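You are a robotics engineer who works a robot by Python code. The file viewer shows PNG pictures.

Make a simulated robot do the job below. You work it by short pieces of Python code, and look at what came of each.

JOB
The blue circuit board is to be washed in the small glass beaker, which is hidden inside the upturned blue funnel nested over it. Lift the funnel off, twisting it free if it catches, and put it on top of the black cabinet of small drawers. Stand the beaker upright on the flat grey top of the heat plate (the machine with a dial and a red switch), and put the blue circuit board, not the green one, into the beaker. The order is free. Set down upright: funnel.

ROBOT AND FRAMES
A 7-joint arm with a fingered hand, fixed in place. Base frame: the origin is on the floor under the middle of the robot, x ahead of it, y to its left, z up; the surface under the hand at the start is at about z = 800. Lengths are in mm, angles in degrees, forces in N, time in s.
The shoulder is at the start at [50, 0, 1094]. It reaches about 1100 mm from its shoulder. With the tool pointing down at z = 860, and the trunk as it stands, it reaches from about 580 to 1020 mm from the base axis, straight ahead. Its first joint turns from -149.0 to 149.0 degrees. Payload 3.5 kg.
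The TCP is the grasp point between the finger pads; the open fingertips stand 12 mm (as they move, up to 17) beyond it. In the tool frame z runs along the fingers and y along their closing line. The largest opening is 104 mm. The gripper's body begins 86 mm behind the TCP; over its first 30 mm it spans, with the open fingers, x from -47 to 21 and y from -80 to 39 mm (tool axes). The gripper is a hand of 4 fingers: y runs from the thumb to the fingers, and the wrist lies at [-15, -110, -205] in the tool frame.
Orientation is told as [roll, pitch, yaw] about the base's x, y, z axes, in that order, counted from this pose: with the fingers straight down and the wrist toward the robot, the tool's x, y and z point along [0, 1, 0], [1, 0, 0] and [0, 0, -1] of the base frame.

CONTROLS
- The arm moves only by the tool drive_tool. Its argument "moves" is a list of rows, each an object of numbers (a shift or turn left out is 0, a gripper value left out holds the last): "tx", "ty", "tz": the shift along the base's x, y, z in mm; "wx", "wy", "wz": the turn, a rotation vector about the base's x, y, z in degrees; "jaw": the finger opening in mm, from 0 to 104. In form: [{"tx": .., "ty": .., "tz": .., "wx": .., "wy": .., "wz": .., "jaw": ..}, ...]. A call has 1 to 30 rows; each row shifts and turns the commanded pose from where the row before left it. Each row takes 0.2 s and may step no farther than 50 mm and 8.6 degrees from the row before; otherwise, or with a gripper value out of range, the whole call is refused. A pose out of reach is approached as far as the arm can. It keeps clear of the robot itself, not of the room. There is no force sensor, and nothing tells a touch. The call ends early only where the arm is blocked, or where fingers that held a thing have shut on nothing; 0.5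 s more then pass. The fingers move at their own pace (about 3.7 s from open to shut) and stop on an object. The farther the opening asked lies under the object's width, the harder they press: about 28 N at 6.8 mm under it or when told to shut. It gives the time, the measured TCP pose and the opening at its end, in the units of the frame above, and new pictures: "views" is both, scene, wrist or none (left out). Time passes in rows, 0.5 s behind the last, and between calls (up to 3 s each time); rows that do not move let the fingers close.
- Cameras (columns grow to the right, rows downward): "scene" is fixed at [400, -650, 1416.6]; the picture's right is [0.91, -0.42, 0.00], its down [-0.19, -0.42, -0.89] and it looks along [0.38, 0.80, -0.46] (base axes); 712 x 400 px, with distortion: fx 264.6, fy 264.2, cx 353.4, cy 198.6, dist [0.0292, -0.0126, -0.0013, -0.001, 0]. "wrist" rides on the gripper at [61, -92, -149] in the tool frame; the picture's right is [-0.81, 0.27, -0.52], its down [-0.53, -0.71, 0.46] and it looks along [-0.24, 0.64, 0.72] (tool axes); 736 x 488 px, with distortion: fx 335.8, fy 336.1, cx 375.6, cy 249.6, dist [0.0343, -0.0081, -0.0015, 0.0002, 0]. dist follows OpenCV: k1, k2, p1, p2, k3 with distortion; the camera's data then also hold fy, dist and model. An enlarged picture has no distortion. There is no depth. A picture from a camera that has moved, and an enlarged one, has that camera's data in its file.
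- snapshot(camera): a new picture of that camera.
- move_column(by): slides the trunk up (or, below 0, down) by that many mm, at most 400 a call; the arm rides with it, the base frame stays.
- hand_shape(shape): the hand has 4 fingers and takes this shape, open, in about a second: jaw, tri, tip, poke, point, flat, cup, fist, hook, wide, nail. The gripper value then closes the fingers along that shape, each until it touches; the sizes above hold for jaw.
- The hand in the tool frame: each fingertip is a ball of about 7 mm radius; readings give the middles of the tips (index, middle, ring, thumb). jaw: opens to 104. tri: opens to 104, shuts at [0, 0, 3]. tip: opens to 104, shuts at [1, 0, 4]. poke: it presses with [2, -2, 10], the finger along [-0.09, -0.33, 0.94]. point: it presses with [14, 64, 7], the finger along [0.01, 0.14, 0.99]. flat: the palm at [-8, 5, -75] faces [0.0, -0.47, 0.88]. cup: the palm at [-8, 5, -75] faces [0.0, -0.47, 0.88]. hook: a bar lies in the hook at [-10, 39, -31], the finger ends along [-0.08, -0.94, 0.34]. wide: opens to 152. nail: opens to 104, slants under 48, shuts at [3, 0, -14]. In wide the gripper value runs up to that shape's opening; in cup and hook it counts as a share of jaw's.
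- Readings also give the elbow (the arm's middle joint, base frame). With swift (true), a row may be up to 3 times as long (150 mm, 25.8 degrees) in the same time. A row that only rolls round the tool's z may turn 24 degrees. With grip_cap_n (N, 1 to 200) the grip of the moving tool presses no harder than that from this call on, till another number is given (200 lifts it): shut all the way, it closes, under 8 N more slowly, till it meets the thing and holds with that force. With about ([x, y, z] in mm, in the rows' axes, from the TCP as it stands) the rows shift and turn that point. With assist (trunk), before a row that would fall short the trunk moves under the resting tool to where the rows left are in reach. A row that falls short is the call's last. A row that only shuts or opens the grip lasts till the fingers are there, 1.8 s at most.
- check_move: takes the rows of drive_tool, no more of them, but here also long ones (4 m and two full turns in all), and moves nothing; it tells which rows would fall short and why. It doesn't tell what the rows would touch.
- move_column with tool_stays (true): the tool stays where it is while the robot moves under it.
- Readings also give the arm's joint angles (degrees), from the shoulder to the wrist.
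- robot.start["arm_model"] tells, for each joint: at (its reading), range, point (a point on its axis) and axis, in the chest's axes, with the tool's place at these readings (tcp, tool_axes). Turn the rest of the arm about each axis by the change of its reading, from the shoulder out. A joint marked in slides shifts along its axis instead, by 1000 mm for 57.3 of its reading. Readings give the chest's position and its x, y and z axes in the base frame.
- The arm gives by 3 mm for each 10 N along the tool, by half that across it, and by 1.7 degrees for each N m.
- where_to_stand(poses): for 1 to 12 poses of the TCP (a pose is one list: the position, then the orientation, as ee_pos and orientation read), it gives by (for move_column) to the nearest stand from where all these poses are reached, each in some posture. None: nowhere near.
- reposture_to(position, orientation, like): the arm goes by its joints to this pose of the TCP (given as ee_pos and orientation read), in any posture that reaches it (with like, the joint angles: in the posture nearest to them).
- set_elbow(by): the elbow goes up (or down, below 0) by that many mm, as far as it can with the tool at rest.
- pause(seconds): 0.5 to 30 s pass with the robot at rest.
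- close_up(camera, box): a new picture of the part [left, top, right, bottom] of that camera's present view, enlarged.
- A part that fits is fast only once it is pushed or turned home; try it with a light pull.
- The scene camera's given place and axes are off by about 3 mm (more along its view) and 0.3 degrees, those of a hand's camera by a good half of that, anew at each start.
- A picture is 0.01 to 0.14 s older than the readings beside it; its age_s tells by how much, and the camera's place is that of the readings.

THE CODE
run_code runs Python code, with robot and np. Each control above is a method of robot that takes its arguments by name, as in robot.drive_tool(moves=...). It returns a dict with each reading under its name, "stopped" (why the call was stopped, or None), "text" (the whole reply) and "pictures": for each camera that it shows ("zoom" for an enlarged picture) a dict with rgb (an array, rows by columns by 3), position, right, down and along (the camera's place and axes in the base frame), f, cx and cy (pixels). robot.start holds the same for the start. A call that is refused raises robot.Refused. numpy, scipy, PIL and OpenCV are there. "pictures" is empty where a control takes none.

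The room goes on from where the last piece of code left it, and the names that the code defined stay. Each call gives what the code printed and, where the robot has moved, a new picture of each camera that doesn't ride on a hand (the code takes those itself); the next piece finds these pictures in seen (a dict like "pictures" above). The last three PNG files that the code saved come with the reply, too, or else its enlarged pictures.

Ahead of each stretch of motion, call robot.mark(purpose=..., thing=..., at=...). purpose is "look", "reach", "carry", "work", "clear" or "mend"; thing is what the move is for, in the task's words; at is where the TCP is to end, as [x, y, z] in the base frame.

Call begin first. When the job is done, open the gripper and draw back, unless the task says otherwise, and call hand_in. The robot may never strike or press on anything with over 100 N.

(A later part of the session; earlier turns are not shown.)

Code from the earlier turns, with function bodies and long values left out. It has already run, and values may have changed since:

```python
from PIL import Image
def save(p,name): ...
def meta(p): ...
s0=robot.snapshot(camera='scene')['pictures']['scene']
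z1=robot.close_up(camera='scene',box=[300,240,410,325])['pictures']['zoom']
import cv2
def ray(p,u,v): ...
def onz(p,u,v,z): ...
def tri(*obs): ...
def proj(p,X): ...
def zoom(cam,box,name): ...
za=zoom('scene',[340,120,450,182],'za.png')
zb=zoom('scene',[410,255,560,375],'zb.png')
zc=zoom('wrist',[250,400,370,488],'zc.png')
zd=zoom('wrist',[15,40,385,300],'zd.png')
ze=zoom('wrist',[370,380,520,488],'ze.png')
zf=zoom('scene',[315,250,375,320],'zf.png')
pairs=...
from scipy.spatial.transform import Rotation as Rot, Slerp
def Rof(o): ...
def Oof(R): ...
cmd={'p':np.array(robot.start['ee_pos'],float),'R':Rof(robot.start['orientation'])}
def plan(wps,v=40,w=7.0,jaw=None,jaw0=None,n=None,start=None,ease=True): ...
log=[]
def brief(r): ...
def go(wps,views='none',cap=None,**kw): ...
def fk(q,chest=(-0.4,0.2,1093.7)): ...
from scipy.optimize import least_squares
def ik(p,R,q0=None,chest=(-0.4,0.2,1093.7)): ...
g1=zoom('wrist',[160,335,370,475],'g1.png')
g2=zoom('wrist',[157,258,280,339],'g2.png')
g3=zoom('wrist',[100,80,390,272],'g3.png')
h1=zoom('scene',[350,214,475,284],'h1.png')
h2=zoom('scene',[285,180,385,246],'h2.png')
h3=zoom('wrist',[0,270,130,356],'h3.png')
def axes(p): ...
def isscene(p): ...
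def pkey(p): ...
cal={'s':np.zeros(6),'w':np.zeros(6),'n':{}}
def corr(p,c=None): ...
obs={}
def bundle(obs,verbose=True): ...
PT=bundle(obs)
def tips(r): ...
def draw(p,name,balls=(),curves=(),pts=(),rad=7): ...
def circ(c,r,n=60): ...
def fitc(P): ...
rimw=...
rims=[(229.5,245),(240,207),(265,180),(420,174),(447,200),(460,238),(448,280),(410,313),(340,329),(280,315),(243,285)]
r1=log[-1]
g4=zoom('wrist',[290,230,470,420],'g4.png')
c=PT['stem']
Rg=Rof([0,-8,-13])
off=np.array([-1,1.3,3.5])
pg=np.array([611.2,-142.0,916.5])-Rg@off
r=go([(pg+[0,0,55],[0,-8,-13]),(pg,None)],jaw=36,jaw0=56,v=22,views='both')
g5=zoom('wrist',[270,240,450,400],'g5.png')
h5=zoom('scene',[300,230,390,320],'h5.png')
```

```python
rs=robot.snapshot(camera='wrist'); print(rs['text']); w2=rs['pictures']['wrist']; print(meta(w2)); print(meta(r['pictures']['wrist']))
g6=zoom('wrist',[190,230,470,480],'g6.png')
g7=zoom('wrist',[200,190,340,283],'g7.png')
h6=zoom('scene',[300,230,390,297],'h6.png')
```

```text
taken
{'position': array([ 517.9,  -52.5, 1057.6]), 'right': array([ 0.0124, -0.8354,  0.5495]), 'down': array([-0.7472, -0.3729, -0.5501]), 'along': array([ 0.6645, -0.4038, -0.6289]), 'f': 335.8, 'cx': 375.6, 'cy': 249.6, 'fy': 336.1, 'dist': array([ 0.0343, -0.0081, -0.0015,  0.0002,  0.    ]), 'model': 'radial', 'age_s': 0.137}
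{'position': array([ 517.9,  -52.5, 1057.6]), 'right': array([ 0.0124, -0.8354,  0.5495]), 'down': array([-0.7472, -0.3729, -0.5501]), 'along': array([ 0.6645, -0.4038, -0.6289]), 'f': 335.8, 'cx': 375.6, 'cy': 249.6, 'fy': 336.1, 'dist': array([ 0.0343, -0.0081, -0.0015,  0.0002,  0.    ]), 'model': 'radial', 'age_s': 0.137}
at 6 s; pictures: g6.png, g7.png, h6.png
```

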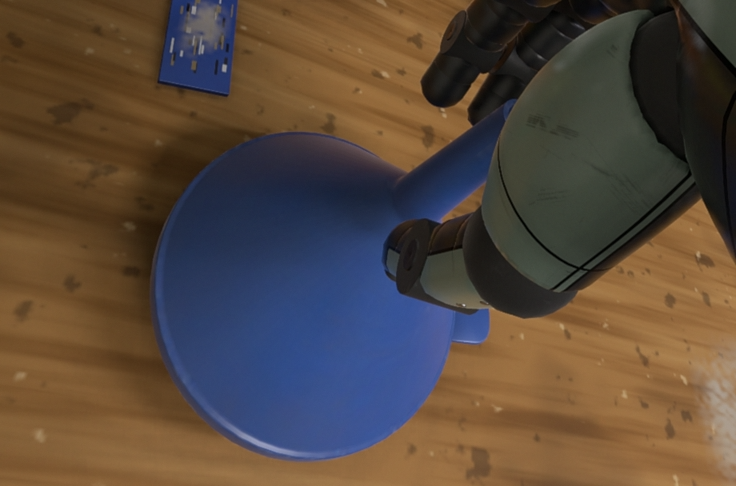

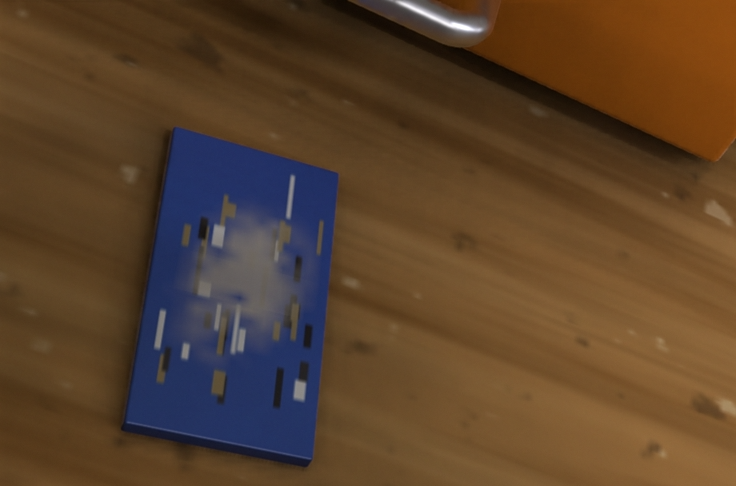

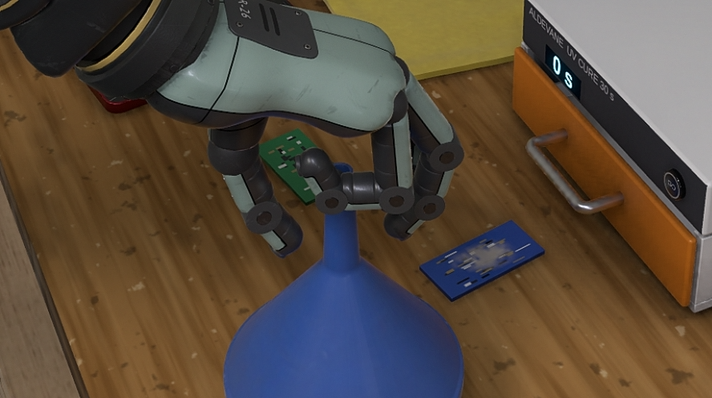

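```python
obs['bFL'].append((g7,173.5,127));obs['bFR'].append((g7,339,173));obs['bNR'].append((g7,312.5,459.5));obs['bNL'].append((g7,125,422.5))
obs['t1']=[(g2,271,126),(g7,130,173)]
obs['t2']=[(g2,476,214),(g7,351,283)]
obs['t3']=[(g2,590,162),(g7,464,240)]
PT=bundle(obs)
rim6=[(300,131),(250,138),(205,166),(172,212),(156,270),(163,340),(195,400),(250,443),(310,457),(370,444),(420,402),(450,345),(350,141)]
for z in (828,830,832): print(z,fitc([onz(corr(g6),*u,z) for u in rim6]),fitc([onz(corr(g1),*u,z) for u in rimw]),fitc([onz(corr(zf),*u,z) for u in rims]))
Rm=Rof(r['orientation']); S=PT['stem'].copy(); S[2]=918
print(Rm.T@(S-np.array(r['ee_pos'])))
```

```text
scene [ 1.31  0.71 -0.75  0.16  0.33  0.01] wrist [-0.43  0.15 -1.35 -0.03 -0.05 -0.03]
[array([-0.12, -0.32, -0.09,  0.13, -0.08,  0.15]), array([ 0.08,  0.26,  0.08, -0.1 ,  0.03, -0.06]), array([ 0.02,  0.05,  0.  , -0.02,  0.03, -0.06])]
spot0 [1010.1  439.8 1099.7] [2.9 2.6 3.2] 0.2
spot1 [ 954.1  364.1 1099.9] [2.6 2.3 2.9] 0.1
spot2 [1051.7  363.9 1099.9] [2.8 2.5 3. ] 0.1
spot3 [1051.1  284.4 1100. ] [2.6 2.3 2.8] 0.1
spot4 [1005.9  246.2 1100.1] [2.5 2.2 2.6] 0.1
spot5 [ 973.7  206.2 1100.3] [2.3 2.2 2.5] 0.3
spot6 [ 960.7  165.9 1100.3] [2.3 2.1 2.4] 0.1
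spot7 [ 988.5  327.9 1099.7] [2.6 2.3 2.8] 0.1
bFL [750.4 -55.9 801.9] [2.3 2.1 2.2] 0.6
bFR [755.6 -85.3 802. ] [2.2 2.1 2.2] 0.7
bNR [692.2 -95.8 802.9] [2.1 2.  2.2] 0.5
bNL [687.4 -66.5 802.3] [2.2 2.  2.2] 0.6
stem [ 611.1 -140.4  952. ] [1.9 1.9 1.9] 0.5
go [ 798.3 -135.6  871.7] [2.2 2.1 2.1] 0.3
zero [801.  -13.9 865.1] [2.2 2.1 2.2] 0.8
gA [671.3  71.  802.1] [2.3 2.1 2.7] 0.5
gB [640.2  65.3 802. ] [2.3 2.  2.7] 0.2
gC [649.9   6.5 804.5] [2.2 2.  2.5] 0.3
uvFL [978.9  27.9 889. ] [2.6 2.3 2.4] 0.2
uvFR [ 981.3 -159.6  888. ] [2.4 2.4 2.3] 0.6
pl1 [ 972.  -236.7  876. ] [2.4 2.4 2.2] 0.7
pl0 [ 832.5 -237.8  877.7] [2.3 2.2 2.1] 1.5
pl2 [ 972.1 -456.4  878.4] [2.7 2.5 2.2] 0.0
t1 [738.2 -52.4 800. ] [2.5 2.1 2.6] 0.1
t2 [734.3 -93.9 798.8] [2.4 2.1 2.7] 0.4
t3 [ 754.  -111.8  799.9] [2.5 2.1 2.6] 0.3
828 (array([ 613.9, -142.3]), np.float64(58.6), np.float64(0.5)) (array([ 613.1, -142.2]), np.float64(58.1), np.float64(0.4)) (array([ 613.2, -136.3]), np.float64(57.9), np.float64(0.7))
830 (array([ 613.1, -141.5]), np.float64(58.1), np.float64(0.5)) (array([ 612.4, -141.7]), np.float64(57.8), np.float64(0.4)) (array([ 612.5, -138. ]), np.float64(57.7), np.float64(0.7))
832 (array([ 612.2, -140.7]), np.float64(57.6), np.float64(0.5)) (array([ 611.8, -141.2]), np.float64(57.5), np.float64(0.4)) (array([ 611.8, -139.8]), np.float64(57.5), np.float64(0.7))
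[-2.35276476  0.38352901  4.99419715]
at 6 s; pictures: none, as the robot has not moved
```

```python
def rel(rows,views='none',cap=None,**kw):
    a=dict(moves=rows,**kw)
    if views!='none': a['views']=views
    if cap: a['grip_cap_n']=cap
    r=robot.drive_tool(**a); log.append(r); brief(r)
    for w in rows:
        cmd['p']=cmd['p']+np.array([w.get(k,0) for k in('tx','ty','tz')])
        cmd['R']=Rot.from_rotvec([w.get(k,0) for k in('wx','wy','wz')],degrees=True).as_matrix()@cmd['R']
    if r['stopped']: print(r['text'])
    return r
cmd['p']=np.array([610.6,-138.3,922.5])
r=rel([dict(tx=-0.6,ty=-1.5,tz=-1.5,jaw=28),dict(jaw=0),dict(jaw=0)],cap=15,views='wrist')
g8=zoom('wrist',[190,230,470,480],'g8.png')
h8=zoom('scene',[300,230,390,320],'h8.png')
```

```text
{'stopped': None, 'clock': 8.5, 'ee_pos': [609.5, -138.8, 920.7], 'orientation': [0.1, -7.8, -13.0], 'width': 8.6, 'fingertips': [[8.7, 8.1, 4.5], [-8.9, 10.4, 4.0], [-25.0, -5.8, -62.5], [-0.5, -13.0, 3.3]], 'joint angles': [16.2, 92.0, 1.2, 1.2, 3.1, -47.2, -4.3], 'chest position': [-0.7, -0.2, 1093.7]}
at 8 s; pictures: scene, g8.png, h8.png
```

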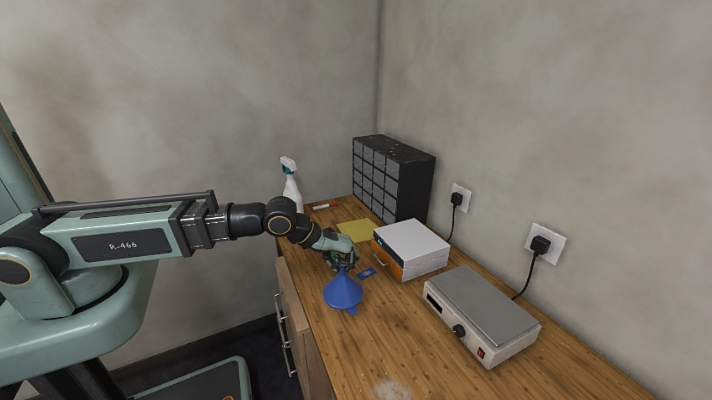

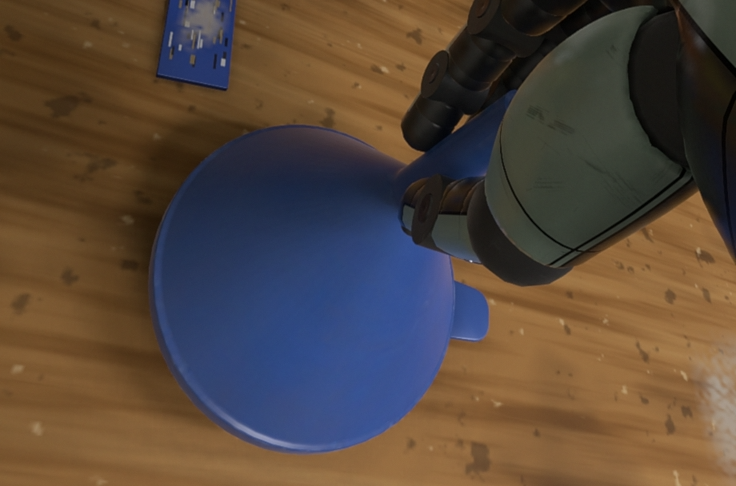

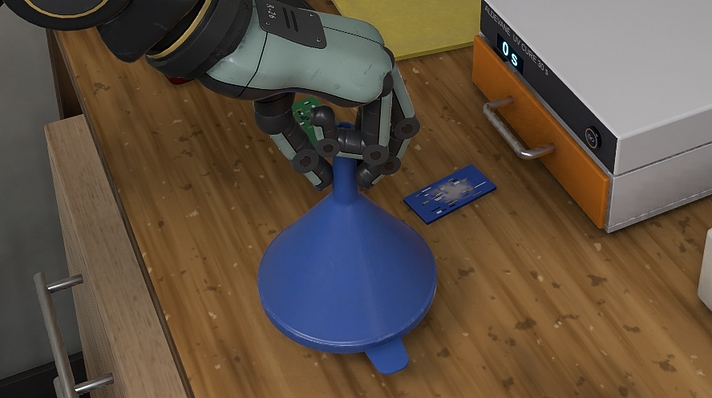

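```python
robot.mark(purpose='work',thing='blue funnel',at=[610,-139,946])
rows=[dict(tz=1,wz=3),dict(tz=2,wz=4),dict(tz=4,wz=4),dict(tz=6,wz=3),dict(tz=7,wz=1),dict(tz=5)]
r=rel(rows,views='wrist',about=[1.5,-0.5,0])
g9=zoom('wrist',[190,230,470,480],'g9.png')
h9=zoom('scene',[300,230,390,320],'h9.png')
```

```text
{'stopped': None, 'clock': 10.3, 'ee_pos': [608.1, -140.6, 944.6], 'orientation': [-0.2, -7.9, 2.0], 'width': 8.6, 'fingertips': [[7.6, 8.9, 3.9], [-9.1, 10.5, 3.1], [-24.8, -3.8, -65.6], [0.3, -12.9, 2.7]], 'joint angles': [20.7, 94.9, 1.5, 1.5, 19.4, -53.9, -28.3], 'chest position': [-0.6, -0.2, 1093.7]}
at 10 s; pictures: scene, g9.png, h9.png
```

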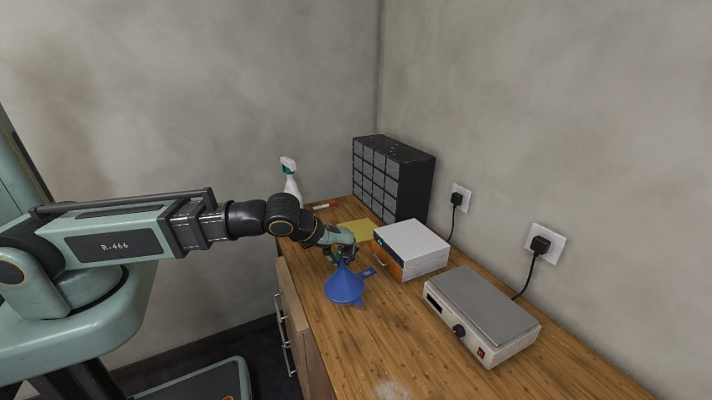

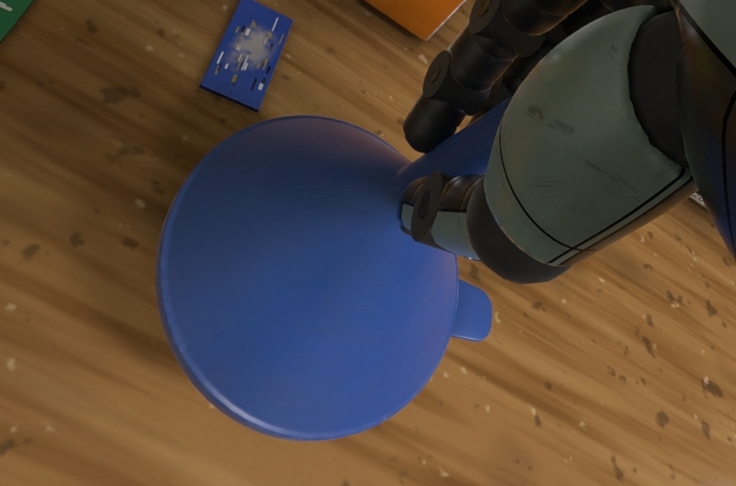

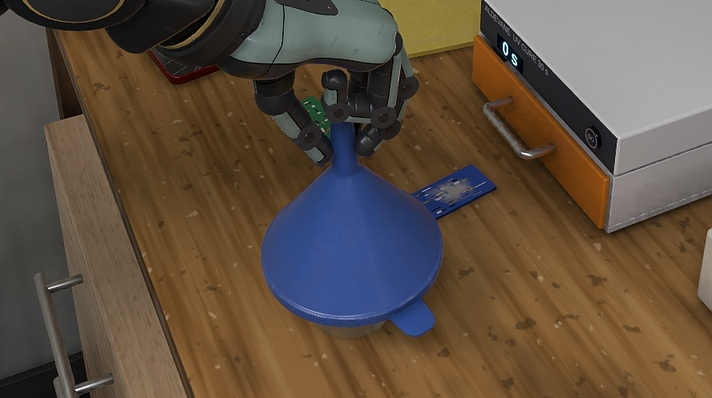

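```python
robot.mark(purpose='carry',thing='blue funnel',at=[1003,205,1196])
r=robot.move_column(by=115); log.append(r); brief(r)
cmd['p']=cmd['p']+[0,0,115]
h10=zoom('scene',[310,255,380,320],'h10.png')
g10=zoom('wrist',[190,230,470,480],'g10.png')
print(cmd['p'],Oof(cmd['R']))
wps=[([690,-70,1195],None),([860,85,1250],None),([1000,205,1222],[0,-8,6])]
rows,_,pp,_=plan(wps,v=36); print(len(rows)); print(pp.round(0)); print(robot.check_move(moves=rows)['text'])
```

```text
{'stopped': None, 'clock': 12.3, 'ee_pos': [608.2, -140.1, 1058.9], 'orientation': [-0.2, -7.9, 2.0], 'width': 8.5, 'fingertips': [[7.6, 8.9, 3.9], [-9.1, 10.5, 3.1], [-24.8, -3.8, -65.6], [0.3, -12.9, 2.7]], 'joint angles': [20.7, 95.0, 1.5, 1.5, 19.4, -54.0, -28.2], 'chest position': [0.1, -0.3, 1206.9]}
[ 610.  -139.8 1061. ] [ 0. -8.  2.]
19
[[ 610. -140. 1061.]
 [ 615. -136. 1075.]
 [ 626. -126. 1102.]
 [ 641. -113. 1133.]
 [ 657.  -99. 1160.]
 [ 675.  -83. 1182.]
 [ 694.  -67. 1197.]
 [ 715.  -48. 1210.]
 [ 738.  -26. 1221.]
 [ 763.   -3. 1231.]
 [ 789.   20. 1239.]
 [ 815.   45. 1245.]
 [ 841.   68. 1249.]
 [ 867.   91. 1250.]
 [ 892.  113. 1249.]
 [ 917.  135. 1246.]
 [ 943.  157. 1241.]
 [ 969.  179. 1233.]
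 [ 990.  196. 1226.]
 [1000.  205. 1222.]]
every row is in reach
fingertips at the last pose, as now bent (base frame): [[1006.0, 214.0, 1218.0], [1011.0, 197.0, 1220.0], [988.0, 179.0, 1286.0], [986.0, 205.0, 1216.0]]
at 12 s; pictures: scene, h10.png, g10.png
```

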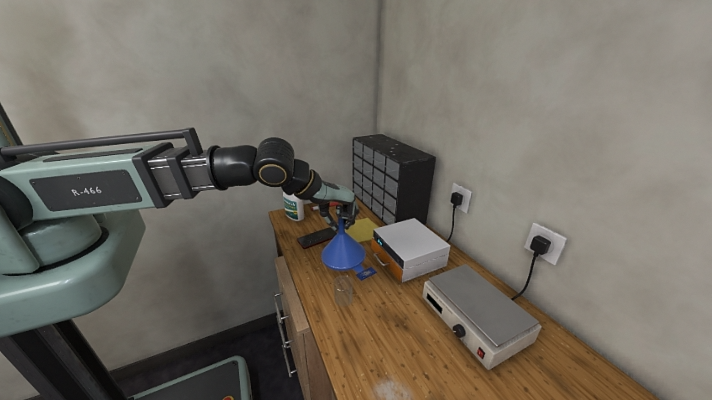

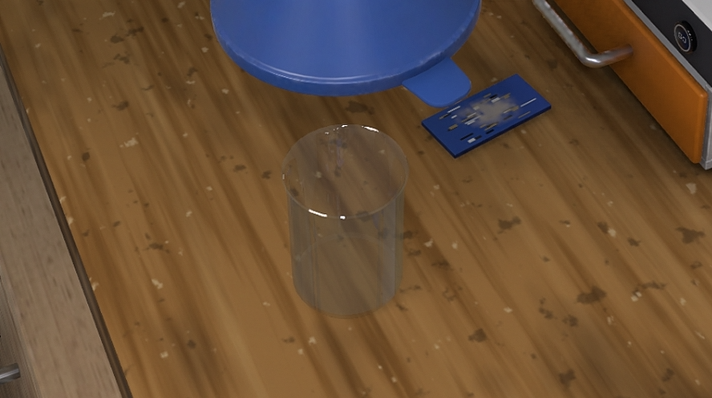

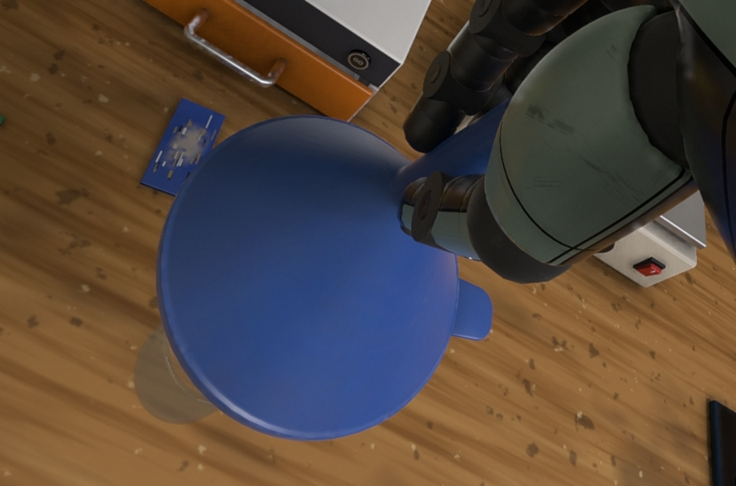

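```python
rim10=[(300,115),(255,123),(210,150),(178,192),(162,245),(166,310),(195,372),(245,420),(305,436),(365,427),(415,392),(448,338),(459,280),(350,123),(385,141)]
def funnel_pose(views,r):
    # stem point fixed in the hand, two tilt angles and slip free
    Rm=Rof(r['orientation']);G=np.array(r['ee_pos'])+Rm@np.array([-0.9,-0.3,3.3])
    def f(x):
        n=Rot.from_rotvec([x[0],x[1],0],degrees=True).apply([0,0,1.]);C=G-n*x[2];res=[]
        for p,pts in views:
            for u in pts:
                o,d=ray(corr(p),*u);X=o+d*((C-o)@n)/(d@n);res.append(np.linalg.norm(X-C)-57.5)
        return res
    s=least_squares(f,[0,0,86]);n=Rot.from_rotvec([s.x[0],s.x[1],0],degrees=True).apply([0,0,1.])
    return s.x.round(2),np.abs(s.fun).max().round(2),(G-n*s.x[2]).round(1),G.round(1)
print(funnel_pose([(g10,rim10)],log[-1]))
h11=zoom('scene',[305,205,385,285],'h11.png')
x,_,C,G=funnel_pose([(g10,rim10)],log[-1]);Rt=Rot.from_rotvec([x[0],x[1],0],degrees=True)
draw(h11,'h11.png',curves=[C+Rt.apply(circ([0,0,0],57.5)),C+Rt.apply(circ([0,0,-7],57.5))],pts=[G])
rimb=[(283,178),(290,152),(312,132),(345,125),(375,129),(400,148),(409,172),(400,197),(375,213),(341,218),(312,212),(292,197)]
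for z in (860,865,870,875): print(z,fitc([onz(corr(h10),*u,z) for u in rimb]))
print(fitc([onz(corr(h10),*u,800) for u in [(293,280),(303,300),(322,313),(347,317),(375,311),(395,295),(403,272)]]))
print(fitc([onz(corr(g10),*u,800) for u in [(134,378),(139,398),(155,416),(178,424),(200,420),(139,354)]]))
```

```text
(array([-1.3 , -5.35, 87.03]), np.float64(0.95), array([ 616.5, -143. ,  969. ]), array([ 608.4, -141. , 1055.6]))
860 (array([ 615.2, -135.6]), np.float64(29.2), np.float64(0.7))
865 (array([ 613.2, -140.2]), np.float64(28.9), np.float64(0.7))
870 (array([ 611.3, -144.9]), np.float64(28.7), np.float64(0.7))
875 (array([ 609.4, -149.5]), np.float64(28.4), np.float64(0.7))
(array([ 613. , -140.3]), np.float64(26.2), np.float64(0.1))
(array([ 614.9, -143.1]), np.float64(26.4), np.float64(0.2))
at 12 s; pictures: h11.png
```

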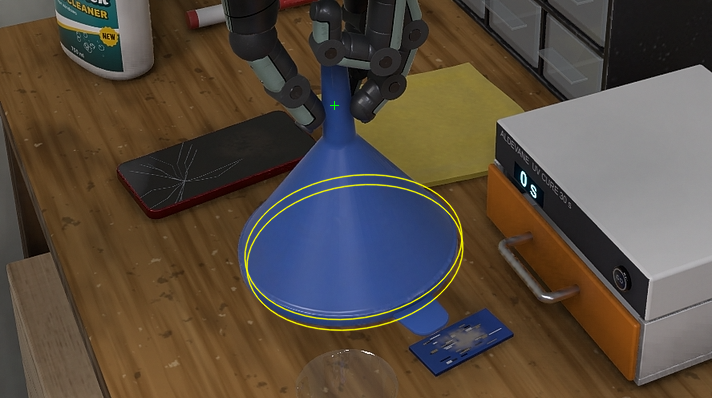

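```python
def bluemask(p):
    a=np.asarray(p['rgb']).astype(float); return ((a[...,2]-a[...,0])>2)&(a[...,2]>a[...,1]+6)
rim8=[(297,124),(250,132),(205,160),(172,202),(155,255),(158,320),(187,383),(238,431),(298,448),(358,439),(408,404),(444,347),(455,285),(345,133),(385,153)]
print(funnel_pose([(g8,rim8)],log[-3]))
rim11=[(238,255),(244,280),(268,305),(305,319),(345,321),(390,311),(430,291),(453,266),(460,240),(452,215),(246,226)]
print(funnel_pose([(h11,rim11)],log[-1]))
print(funnel_pose([(h11,rim11),(g10,rim10)],log[-1]))
for p,n in((g8,'a.png'),(g10,'b.png')):
    m=bluemask(p).astype(np.uint8);nn,lab,st,ce=cv2.connectedComponentsWithStats(cv2.morphologyEx(m,cv2.MORPH_OPEN,np.ones((5,5))));i=1+np.argmax(st[1:,4]);print(st[i],ce[i])
print([ (onz(corr(g10),*u,802.3)-PT[k]).round(1) for u,k in (((182,97),'bFL'),((225,116),'bFR'),((140,181),'bNL'))])
print([ (onz(corr(g8),*u,802.3)-PT[k]).round(1) for u,k in (((227,86),'bNR'),((158,73),'bNL'))])
```

```text
(array([-0.82, -2.25, 88.08]), np.float64(0.84), array([ 612.9, -141. ,  829.4]), array([ 609.4, -139.7,  917.4]))
(array([-0.43, -3.9 , 88.36]), np.float64(1.68), array([ 614.4, -141.7,  967.4]), array([ 608.4, -141. , 1055.6]))
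(array([-1.05, -4.68, 87.18]), np.float64(3.11), array([ 615.5, -142.6,  968.7]), array([ 608.4, -141. , 1055.6]))
[  151    89   365   365 81169] [311.1522872  287.78752972]
[  142    99   365   342 83539] [309.03720418 270.07953172]
[array([2.3, 0.1, 0.4]), array([1.7, 0. , 0.3]), array([ 2.2,  0.4, -0. ])]
[array([ 0.9,  1.4, -0.6]), array([ 0.1,  0.7, -0. ])]
at 12 s; pictures: none, as the robot has not moved
```

```python
wps=[([690,-70,1190],[0,-7,3]),([855,80,1243],[0,-6,5]),([1003,205,1214],[0.4,-5,6])]
rows,_,pp,_=plan(wps,v=36); print(len(rows)); ck=robot.check_move(moves=rows)['text']; print(ck)
print(ik(np.array([1003,205,1214.]),Rof([0.4,-5,6]),chest=(0,0,1207)))
if ck.startswith('every'):
    r=go(wps,v=36,views='wrist')
    g12=zoom('wrist',[100,170,530,488],'g12.png')
    h12=zoom('scene',[345,95,445,175],'h12.png')
```

```text
18
every row is in reach
fingertips at the last pose, as now bent (base frame): [[1009.0, 213.0, 1210.0], [1014.0, 197.0, 1211.0], [995.0, 178.0, 1278.0], [989.0, 204.0, 1209.0]]
(array([-12. , 103.4,  13.4,  13.4,  -4.2, -61.6,   6.7]), True)
{'stopped': None, 'clock': 16.8, 'ee_pos': [1001.3, 205.4, 1212.7], 'orientation': [0.2, -5.1, 5.8], 'width': 8.6, 'fingertips': [[7.6, 8.9, 3.9], [-9.8, 10.9, 4.0], [-24.8, -3.8, -65.6], [-0.2, -13.0, 2.0]], 'joint angles': [-12.0, 103.3, 13.4, 13.4, -4.5, -61.4, 6.9], 'chest position': [0.7, 0.5, 1206.9]}
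at 17 s; pictures: scene, g12.png, h12.png
```

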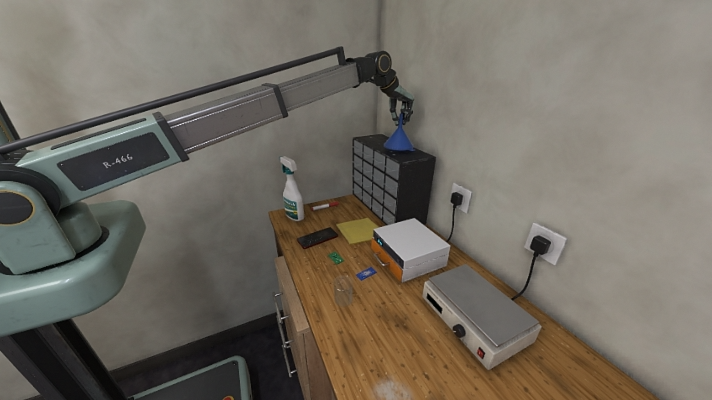

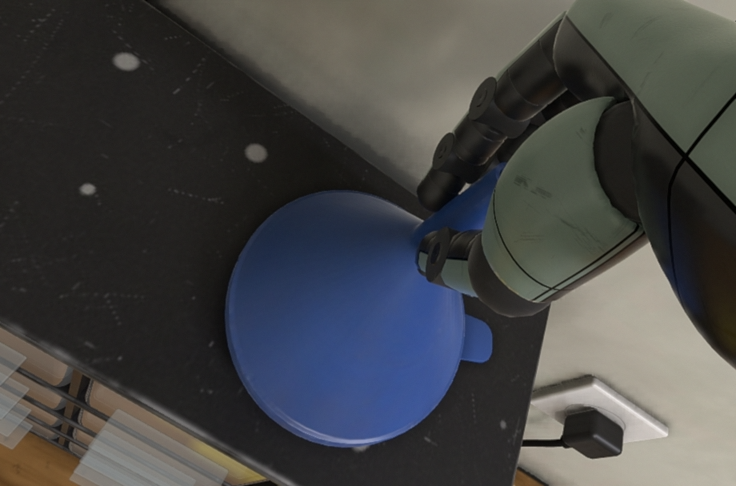

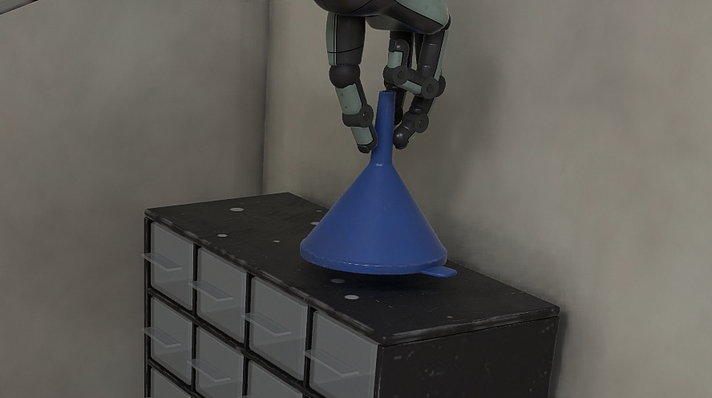

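```python
obs['spot2'].append((g12,126,61.5));obs['spot3'].append((g12,256.5,153));obs['spot7'].append((g12,87.5,189.5))
obs['spot8']=[(g12,503,425),(zd,633.5,385.5),(za,477,249)]
PT=bundle(obs)
r=log[-1]
rim12=[(335,189),(295,200),(260,226),(238,262),(230,305),(237,355),(265,403),(305,433),(350,443),(400,432),(440,398),(462,350),(465,315),(375,196),(405,210)]
x,e,C,G=funnel_pose([(g12,rim12)],r);print(x,e,C,G)
print([onz(corr(g12),*u,1100).round(1) for u in [(145,0),(400,187),(10,325),(290,485),(550,305),(515,480)]])
draw(h12,'h12.png',curves=[circ(G-[0,0,86],57.5),circ(G-[0,0,92.5],57.5)],pts=[G])
```

```text
scene [ 1.2   0.96 -0.21  0.18  0.38  0.03] wrist [-0.14 -0.02 -0.6  -0.05 -0.    0.01]
[array([-0.12, -0.31, -0.12,  0.14, -0.08,  0.15]), array([ 0.1 ,  0.23,  0.07, -0.09,  0.03, -0.06]), array([ 0.07,  0.13,  0.02, -0.06,  0.06, -0.06]), array([-0.05, -0.06,  0.02,  0.02, -0.02,  0.01])]
spot0 [1010.4  438.  1100.1] [2.4 2.1 3. ] 0.3
spot1 [ 954.5  362.6 1100.2] [2.1 1.9 2.7] 0.1
spot2 [1052.2  362.5 1100.1] [2.3 1.9 2.8] 0.3
spot3 [1051.3  282.8 1100.3] [2.1 1.8 2.5] 0.2
spot4 [1006.2  244.9 1100.4] [2.1 1.9 2.4] 0.1
spot5 [ 974.   205.1 1100.5] [2.  1.9 2.3] 0.3
spot6 [ 960.9  164.8 1100.5] [2.  1.9 2.2] 0.1
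spot7 [ 988.4  326.1 1100.2] [2.  1.7 2.6] 0.5
bFL [750.7 -56.6 802.5] [2.1 1.9 2.1] 0.6
bFR [755.8 -86.  802.6] [2.1 1.9 2.1] 0.6
bNR [692.5 -96.3 803.5] [2.  1.9 2.1] 0.6
bNL [687.7 -67.2 802.9] [2.  1.8 2.1] 0.7
stem [ 611.5 -140.8  952.3] [1.8 1.8 1.9] 0.5
go [ 798.4 -136.3  872.1] [2. 2. 2.] 0.3
zero [801.3 -14.7 865.6] [2.  1.9 2.1] 0.8
gA [671.8  70.1 802.9] [2.1 1.8 2.5] 0.5
gB [640.8  64.4 802.7] [2.  1.8 2.5] 0.1
gC [650.3   5.8 805.2] [2.  1.8 2.3] 0.3
uvFL [978.9  26.8 889.5] [2.4 2.1 2.3] 0.3
uvFR [ 981.2 -160.3  888.5] [2.3 2.1 2.2] 0.5
pl1 [ 971.8 -237.3  876.5] [2.3 2.2 2.1] 0.7
pl0 [ 832.4 -238.4  878.3] [2.2 2.  2. ] 1.5
pl2 [ 971.3 -456.9  879.2] [2.6 2.3 2.1] 0.1
t1 [738.5 -53.1 800.6] [2.3 1.9 2.5] 0.1
t2 [734.6 -94.5 799.4] [2.3 1.9 2.6] 0.4
t3 [ 754.3 -112.5  800.4] [2.3 2.  2.5] 0.3
spot8 [1000.1   94.2 1100.7] [1.9 1.9 2.1] 0.5
[-3.23 -1.33 87.26] 0.93 [1003.4  199.6 1122.3] [1001.4  204.5 1209.4]
[array([1092.2,  385.2, 1100. ]), array([1089.3,  204.7, 1100. ]), array([ 933.3,  307. , 1100. ]), array([ 933.2,  184.5, 1100. ]), array([1082. ,   80.3, 1100. ]), array([ 980.3,   79.4, 1100. ])]
at 17 s; pictures: h12.png
```

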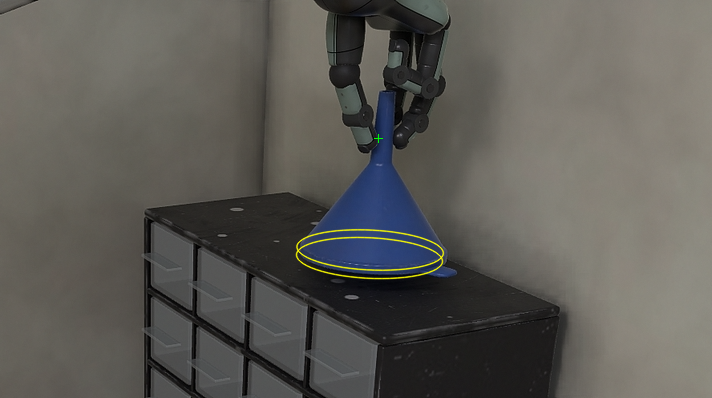

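```python
r=rel([dict(tx=2.5,tz=-5,wx=1.0),dict(tx=2.5,tz=-6,wx=0.8),dict(tx=0.5,tz=-4),dict(tz=-2),dict(tz=-1.2)],views='wrist')
g13=zoom('wrist',[100,170,530,488],'g13.png')
h13=zoom('scene',[365,110,435,165],'h13.png')
```

```text
{'stopped': None, 'clock': 18.1, 'ee_pos': [1005.9, 204.9, 1195.7], 'orientation': [2.3, -5.5, 5.9], 'width': 8.5, 'fingertips': [[7.6, 8.9, 3.9], [-9.8, 10.9, 4.0], [-24.8, -3.8, -65.6], [-0.2, -13.0, 2.0]], 'joint angles': [-11.4, 102.1, 13.3, 13.4, -2.3, -59.7, 6.5], 'chest position': [0.7, 0.5, 1206.9]}
at 18 s; pictures: scene, g13.png, h13.png
```

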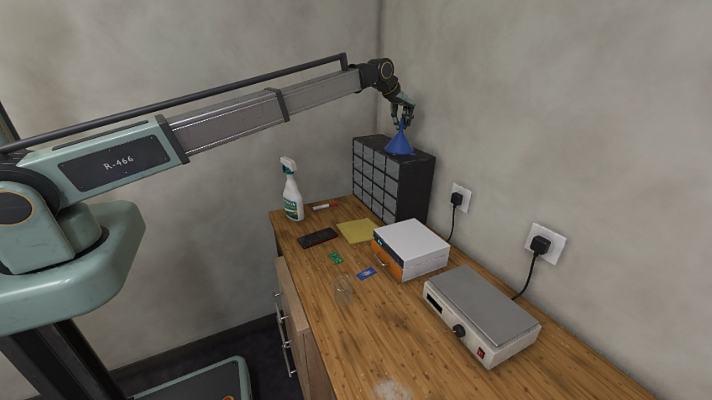

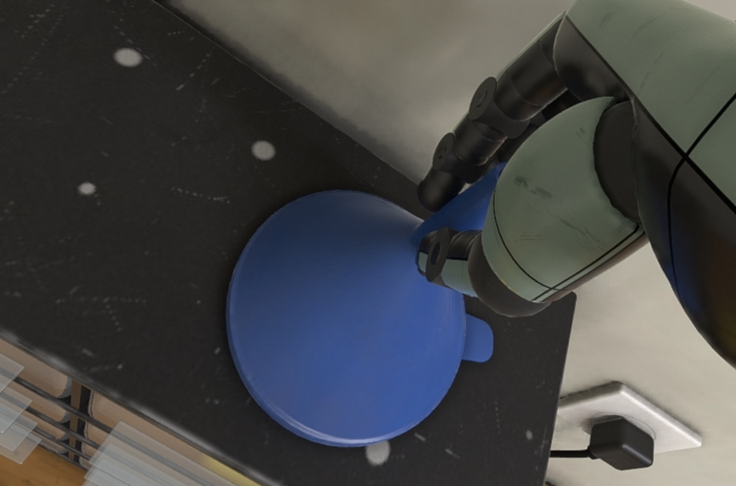

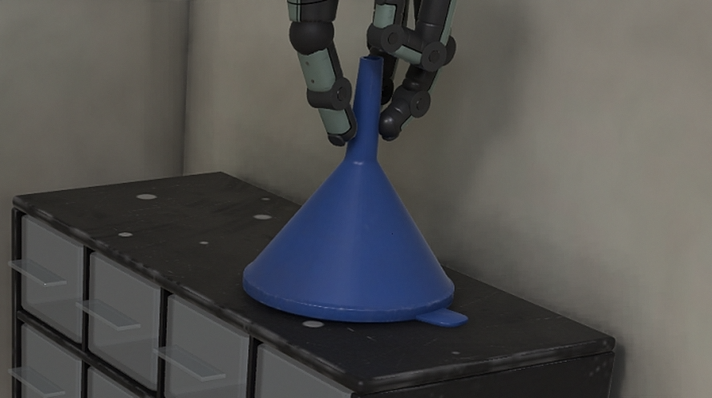

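```python
h14=zoom('scene',[315,265,375,315],'h14.png')
a=np.asarray(h14['rgb']).astype(np.uint8)
Image.fromarray(cv2.resize(a[70:330,220:480],None,fx=3,fy=3,interpolation=cv2.INTER_CUBIC)).save('h14b.png')
def on_tool_plane(p,u,v,r,xv):
    o,d=ray(corr(p),u,v);Rm=Rof(r['orientation']);o=Rm.T@(o-np.array(r['ee_pos']));d=Rm.T@d
    return (o+d*(xv-o[0])/d[0]).round(1)
print([on_tool_plane(h2,*u,r1,-33) for u in[(352,266),(426,266)]])
CH=(0.3,0,1207)
def ikpath(wps,q0,start=None,**kw):
    rows,end,pp,rr=plan(wps,start=start,**kw);q=np.array(q0,float);out=[]
    for p,R in zip(pp,rr.as_matrix()):
        q,ok=ik(p,R,q,CH);out.append(np.r_[p.round(0),q,ok])
    return np.array(out)
np.set_printoptions(suppress=True,linewidth=150)
print(cmd['p'],Oof(cmd['R']))
wps=[([1006,200,1235],[1,-8,6]),([985,180,1262],[0,-10,5]),([860,75,1235],[0,-8,0]),([660,-105,1030],[0,-2,-12]),([613,-140,915],[0,-1,-15]),([613,-140,850],None)]
print(ikpath(wps,log[-1]['joint angles'],v=38))
```

```text
[array([-33. ,  -2.8, -41. ]), array([-33. ,  25.3, -33.2])]
[1008.5  205.  1195.8] [ 2.19749569 -5.18567345  5.84042353]
[[1008.   205.  1196.   -11.5  102.1   13.4   13.4   -2.4  -59.9    6.7    1. ]
 [1008.   204.  1212.   -11.6  103.1   13.4   13.4   -3.   -59.9    6.7    1. ]
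 [1005.   198.  1240.   -11.5  104.7   13.3   13.3   -3.9  -59.6    6.5    1. ]
 [ 982.   177.  1262.   -10.8  106.5   12.5   12.5   -5.1  -59.8    6.6    1. ]
 [ 956.   155.  1260.    -9.7  107.    11.7   11.7   -5.   -60.7    6.6    1. ]
 [ 926.   130.  1254.    -8.4  107.3   10.8   10.8   -4.8  -61.5    6.4    1. ]
 [ 895.   104.  1246.    -7.   107.6    9.9    9.9   -4.5  -62.2    6.     1. ]
 [ 866.    80.  1237.    -5.5  107.7    9.     9.    -4.2  -62.8    5.6    1. ]
 [ 840.    58.  1226.    -4.   107.6    8.2    8.2   -3.9  -63.3    5.4    1. ]
 [ 815.    35.  1211.    -2.3  107.2    7.4    7.4   -3.6  -63.5    5.1    1. ]
 [ 790.    12.  1192.    -0.5  106.3    6.7    6.7   -3.2  -63.2    4.6    1. ]
 [ 766.   -11.  1170.     1.4  105.     5.9    5.9   -2.7  -62.6    4.1    1. ]
 [ 742.   -32.  1145.     3.3  103.3    5.2    5.2   -2.3  -61.5    3.5    1. ]
 [ 720.   -53.  1118.     5.3  101.2    4.5    4.5   -1.8  -60.1    2.8    1. ]
 [ 699.   -72.  1090.     7.3   98.7    3.9    3.9   -1.4  -58.3    2.2    1. ]
 [ 679.   -89.  1062.     9.1   96.     3.4    3.4   -1.1  -56.2    1.7    1. ]
 [ 662.  -104.  1033.    10.7   93.     2.9    2.9   -0.9  -54.     1.4    1. ]
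 [ 644.  -117.  1003.    12.5   89.7    2.5    2.5   -0.3  -50.9    0.4    1. ]
 [ 626.  -130.   969.    14.3   85.6    2.2    2.2    0.5  -47.2   -0.8    1. ]
 [ 615.  -139.   933.    15.4   81.3    2.1    2.1    0.7  -43.1   -1.2    1. ]
 [ 613.  -140.   896.    15.5   77.     2.2    2.2    0.5  -38.9   -0.8    1. ]
 [ 613.  -140.   866.    15.5   73.4    2.5    2.5    0.5  -35.4   -0.8    1. ]
 [ 613.  -140.   850.    15.5   71.7    2.6    2.6    0.5  -33.6   -0.9    1. ]]
at 18 s; pictures: h14.png, h14b.png
```

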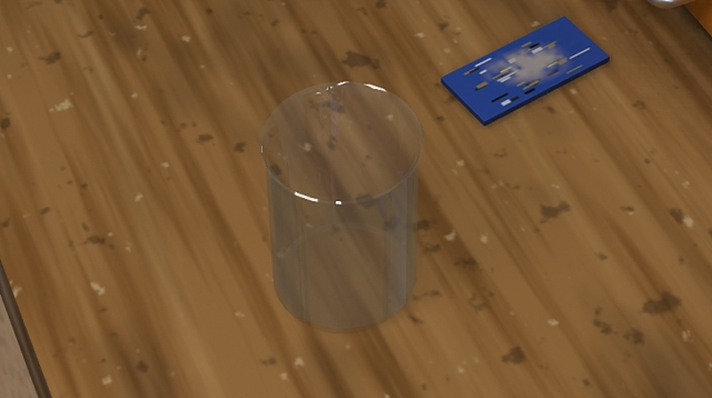

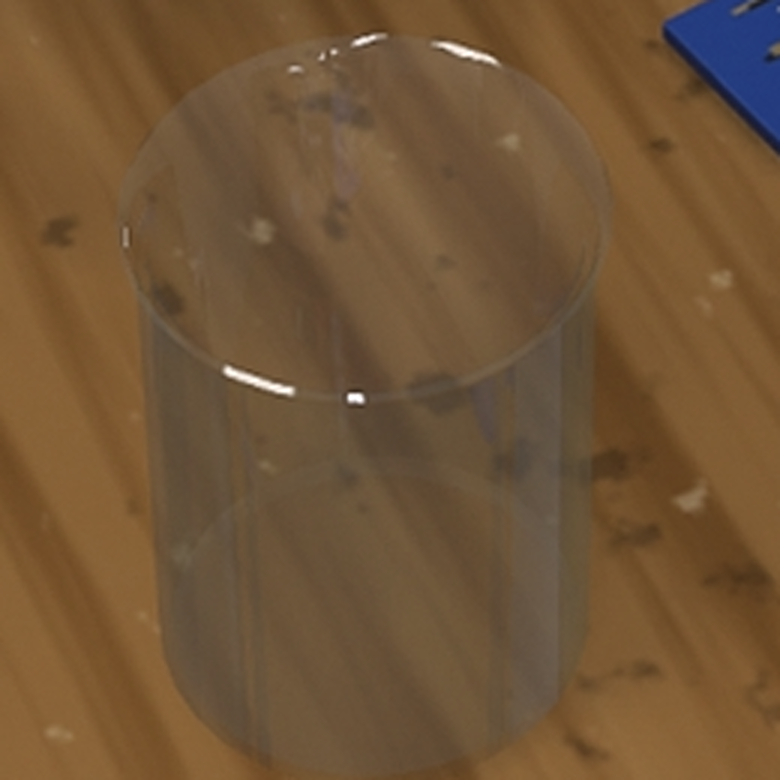

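```python
robot.mark(purpose='clear',thing='blue funnel',at=[995,192,1264])
rows,end,_,_=plan([([1007,204,1238],[1,-8,6]),([995,193,1262],[0,-10,5])],v=26,n=4)
r=rel([dict(jaw=42)]+rows)
h15=zoom('scene',[365,105,435,165],'h15.png')
```

```text
{'stopped': None, 'clock': 20.9, 'ee_pos': [992.4, 192.2, 1258.9], 'orientation': [0.0, -10.0, 4.9], 'width': 42.5, 'fingertips': [[8.8, 28.0, 5.4], [-8.5, 27.6, 3.5], [-24.9, -6.9, -55.8], [0.3, -28.3, 3.3]], 'joint angles': [-11.6, 106.1, 12.9, 12.9, -5.6, -59.5, 7.5], 'chest position': [0.6, 0.5, 1206.9]}
at 21 s; pictures: scene, h15.png
```

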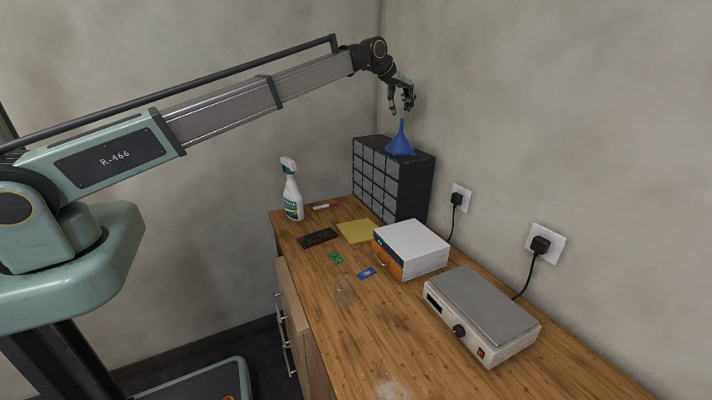

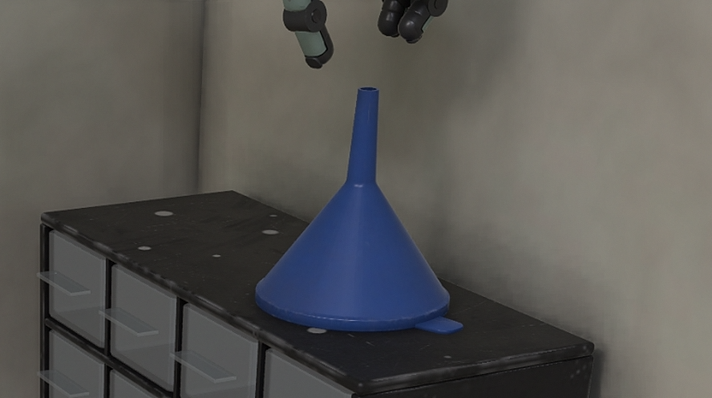

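```python
robot.mark(purpose='reach',thing='small glass beaker',at=[613.5,-140,850])
rowsA,endA,_,_=plan([([860,75,1235],[0,-8,0]),([660,-105,1030],[0,-2,-12]),([614,-139.7,905],[0,-1,-15])],v=40,jaw=80,jaw0=42)
rowsB=[dict(tz=-17),dict(tz=-16),dict(tz=-14),dict(tz=-8)]
ck=robot.check_move(moves=rowsA+rowsB)['text'];print(len(rowsA),ck)
if ck.startswith('every'):
    r=rel(rowsA+rowsB,views='wrist'); save(r['pictures']['wrist'],'w16.png')
    g16=zoom('wrist',[230,230,490,402],'g16.png')
    h16=zoom('scene',[300,245,390,320],'h16.png')
    B=np.array([613,-140.7,800.])
    cs=[circ(B,26.2),circ(B+[0,0,65],28.9)]
    draw(g16,'g16.png',curves=cs);draw(h16,'h16.png',balls=tips(r));print(tips(r))
```

```text
18 every row is in reach
fingertips at the last pose, as now bent (base frame): [[642.0, -139.0, 845.0], [637.0, -156.0, 846.0], [598.0, -162.0, 905.0], [585.0, -133.0, 845.0]]
{'stopped': None, 'clock': 26.5, 'ee_pos': [613.2, -140.5, 849.4], 'orientation': [0.0, -0.8, -14.9], 'width': 77.6, 'fingertips': [[9.0, 46.3, 3.5], [-8.8, 47.3, 2.9], [-24.9, -6.9, -55.8], [-0.2, -47.1, 2.9]], 'joint angles': [15.7, 71.7, 2.6, 2.6, 0.8, -34.0, -1.3], 'chest position': [0.8, -0.6, 1205.8]}
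[[ 660.30027073 -143.7192686   846.54679012]
 [ 656.68149326 -161.17571646  847.16069381]
 [ 599.37715486 -162.58839154  905.0982218 ]
 [ 567.67582573 -128.59391258  845.84266399]]
at 27 s; pictures: scene, w16.png, g16.png, h16.png
```

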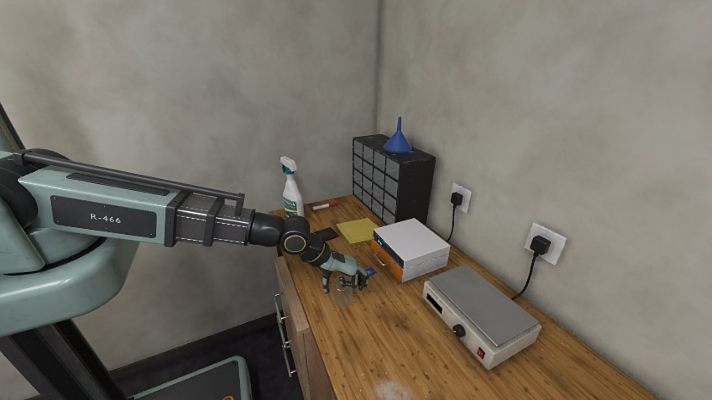

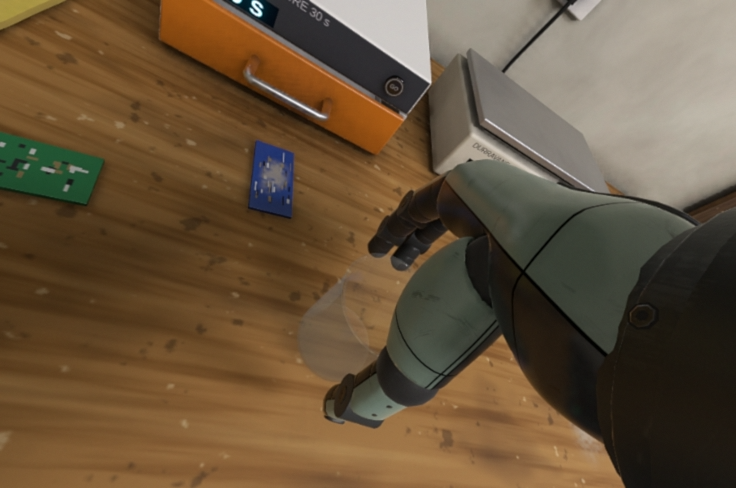

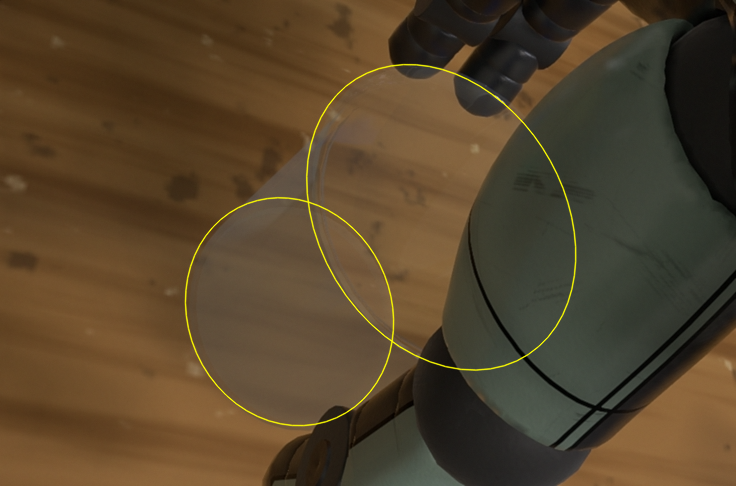

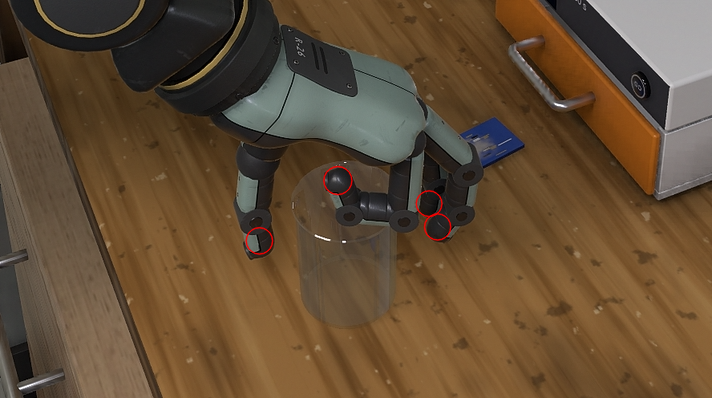

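```python
g17=zoom('wrist',[200,130,345,226],'g17.png')
g18=zoom('wrist',[410,30,630,200],'g18.png')
r=rel([dict(jaw=40)],cap=10,views='wrist')
h17=zoom('scene',[300,245,390,320],'h17.png')
g19=robot.close_up(camera='wrist',box=[230,230,490,402])['pictures']['zoom']
```

```text
{'stopped': None, 'clock': 28.2, 'ee_pos': [611.6, -139.8, 850.2], 'orientation': [0.0, -0.8, -14.9], 'width': 48.5, 'fingertips': [[9.3, 31.0, 4.2], [-8.4, 31.8, 4.0], [-25.0, -6.2, -62.1], [0.5, -33.2, 2.6]], 'joint angles': [15.7, 71.7, 2.6, 2.6, 0.9, -33.9, -1.4], 'chest position': [0.8, -0.6, 1205.8]}
at 28 s; pictures: scene, g17.png, g18.png, h17.png
```

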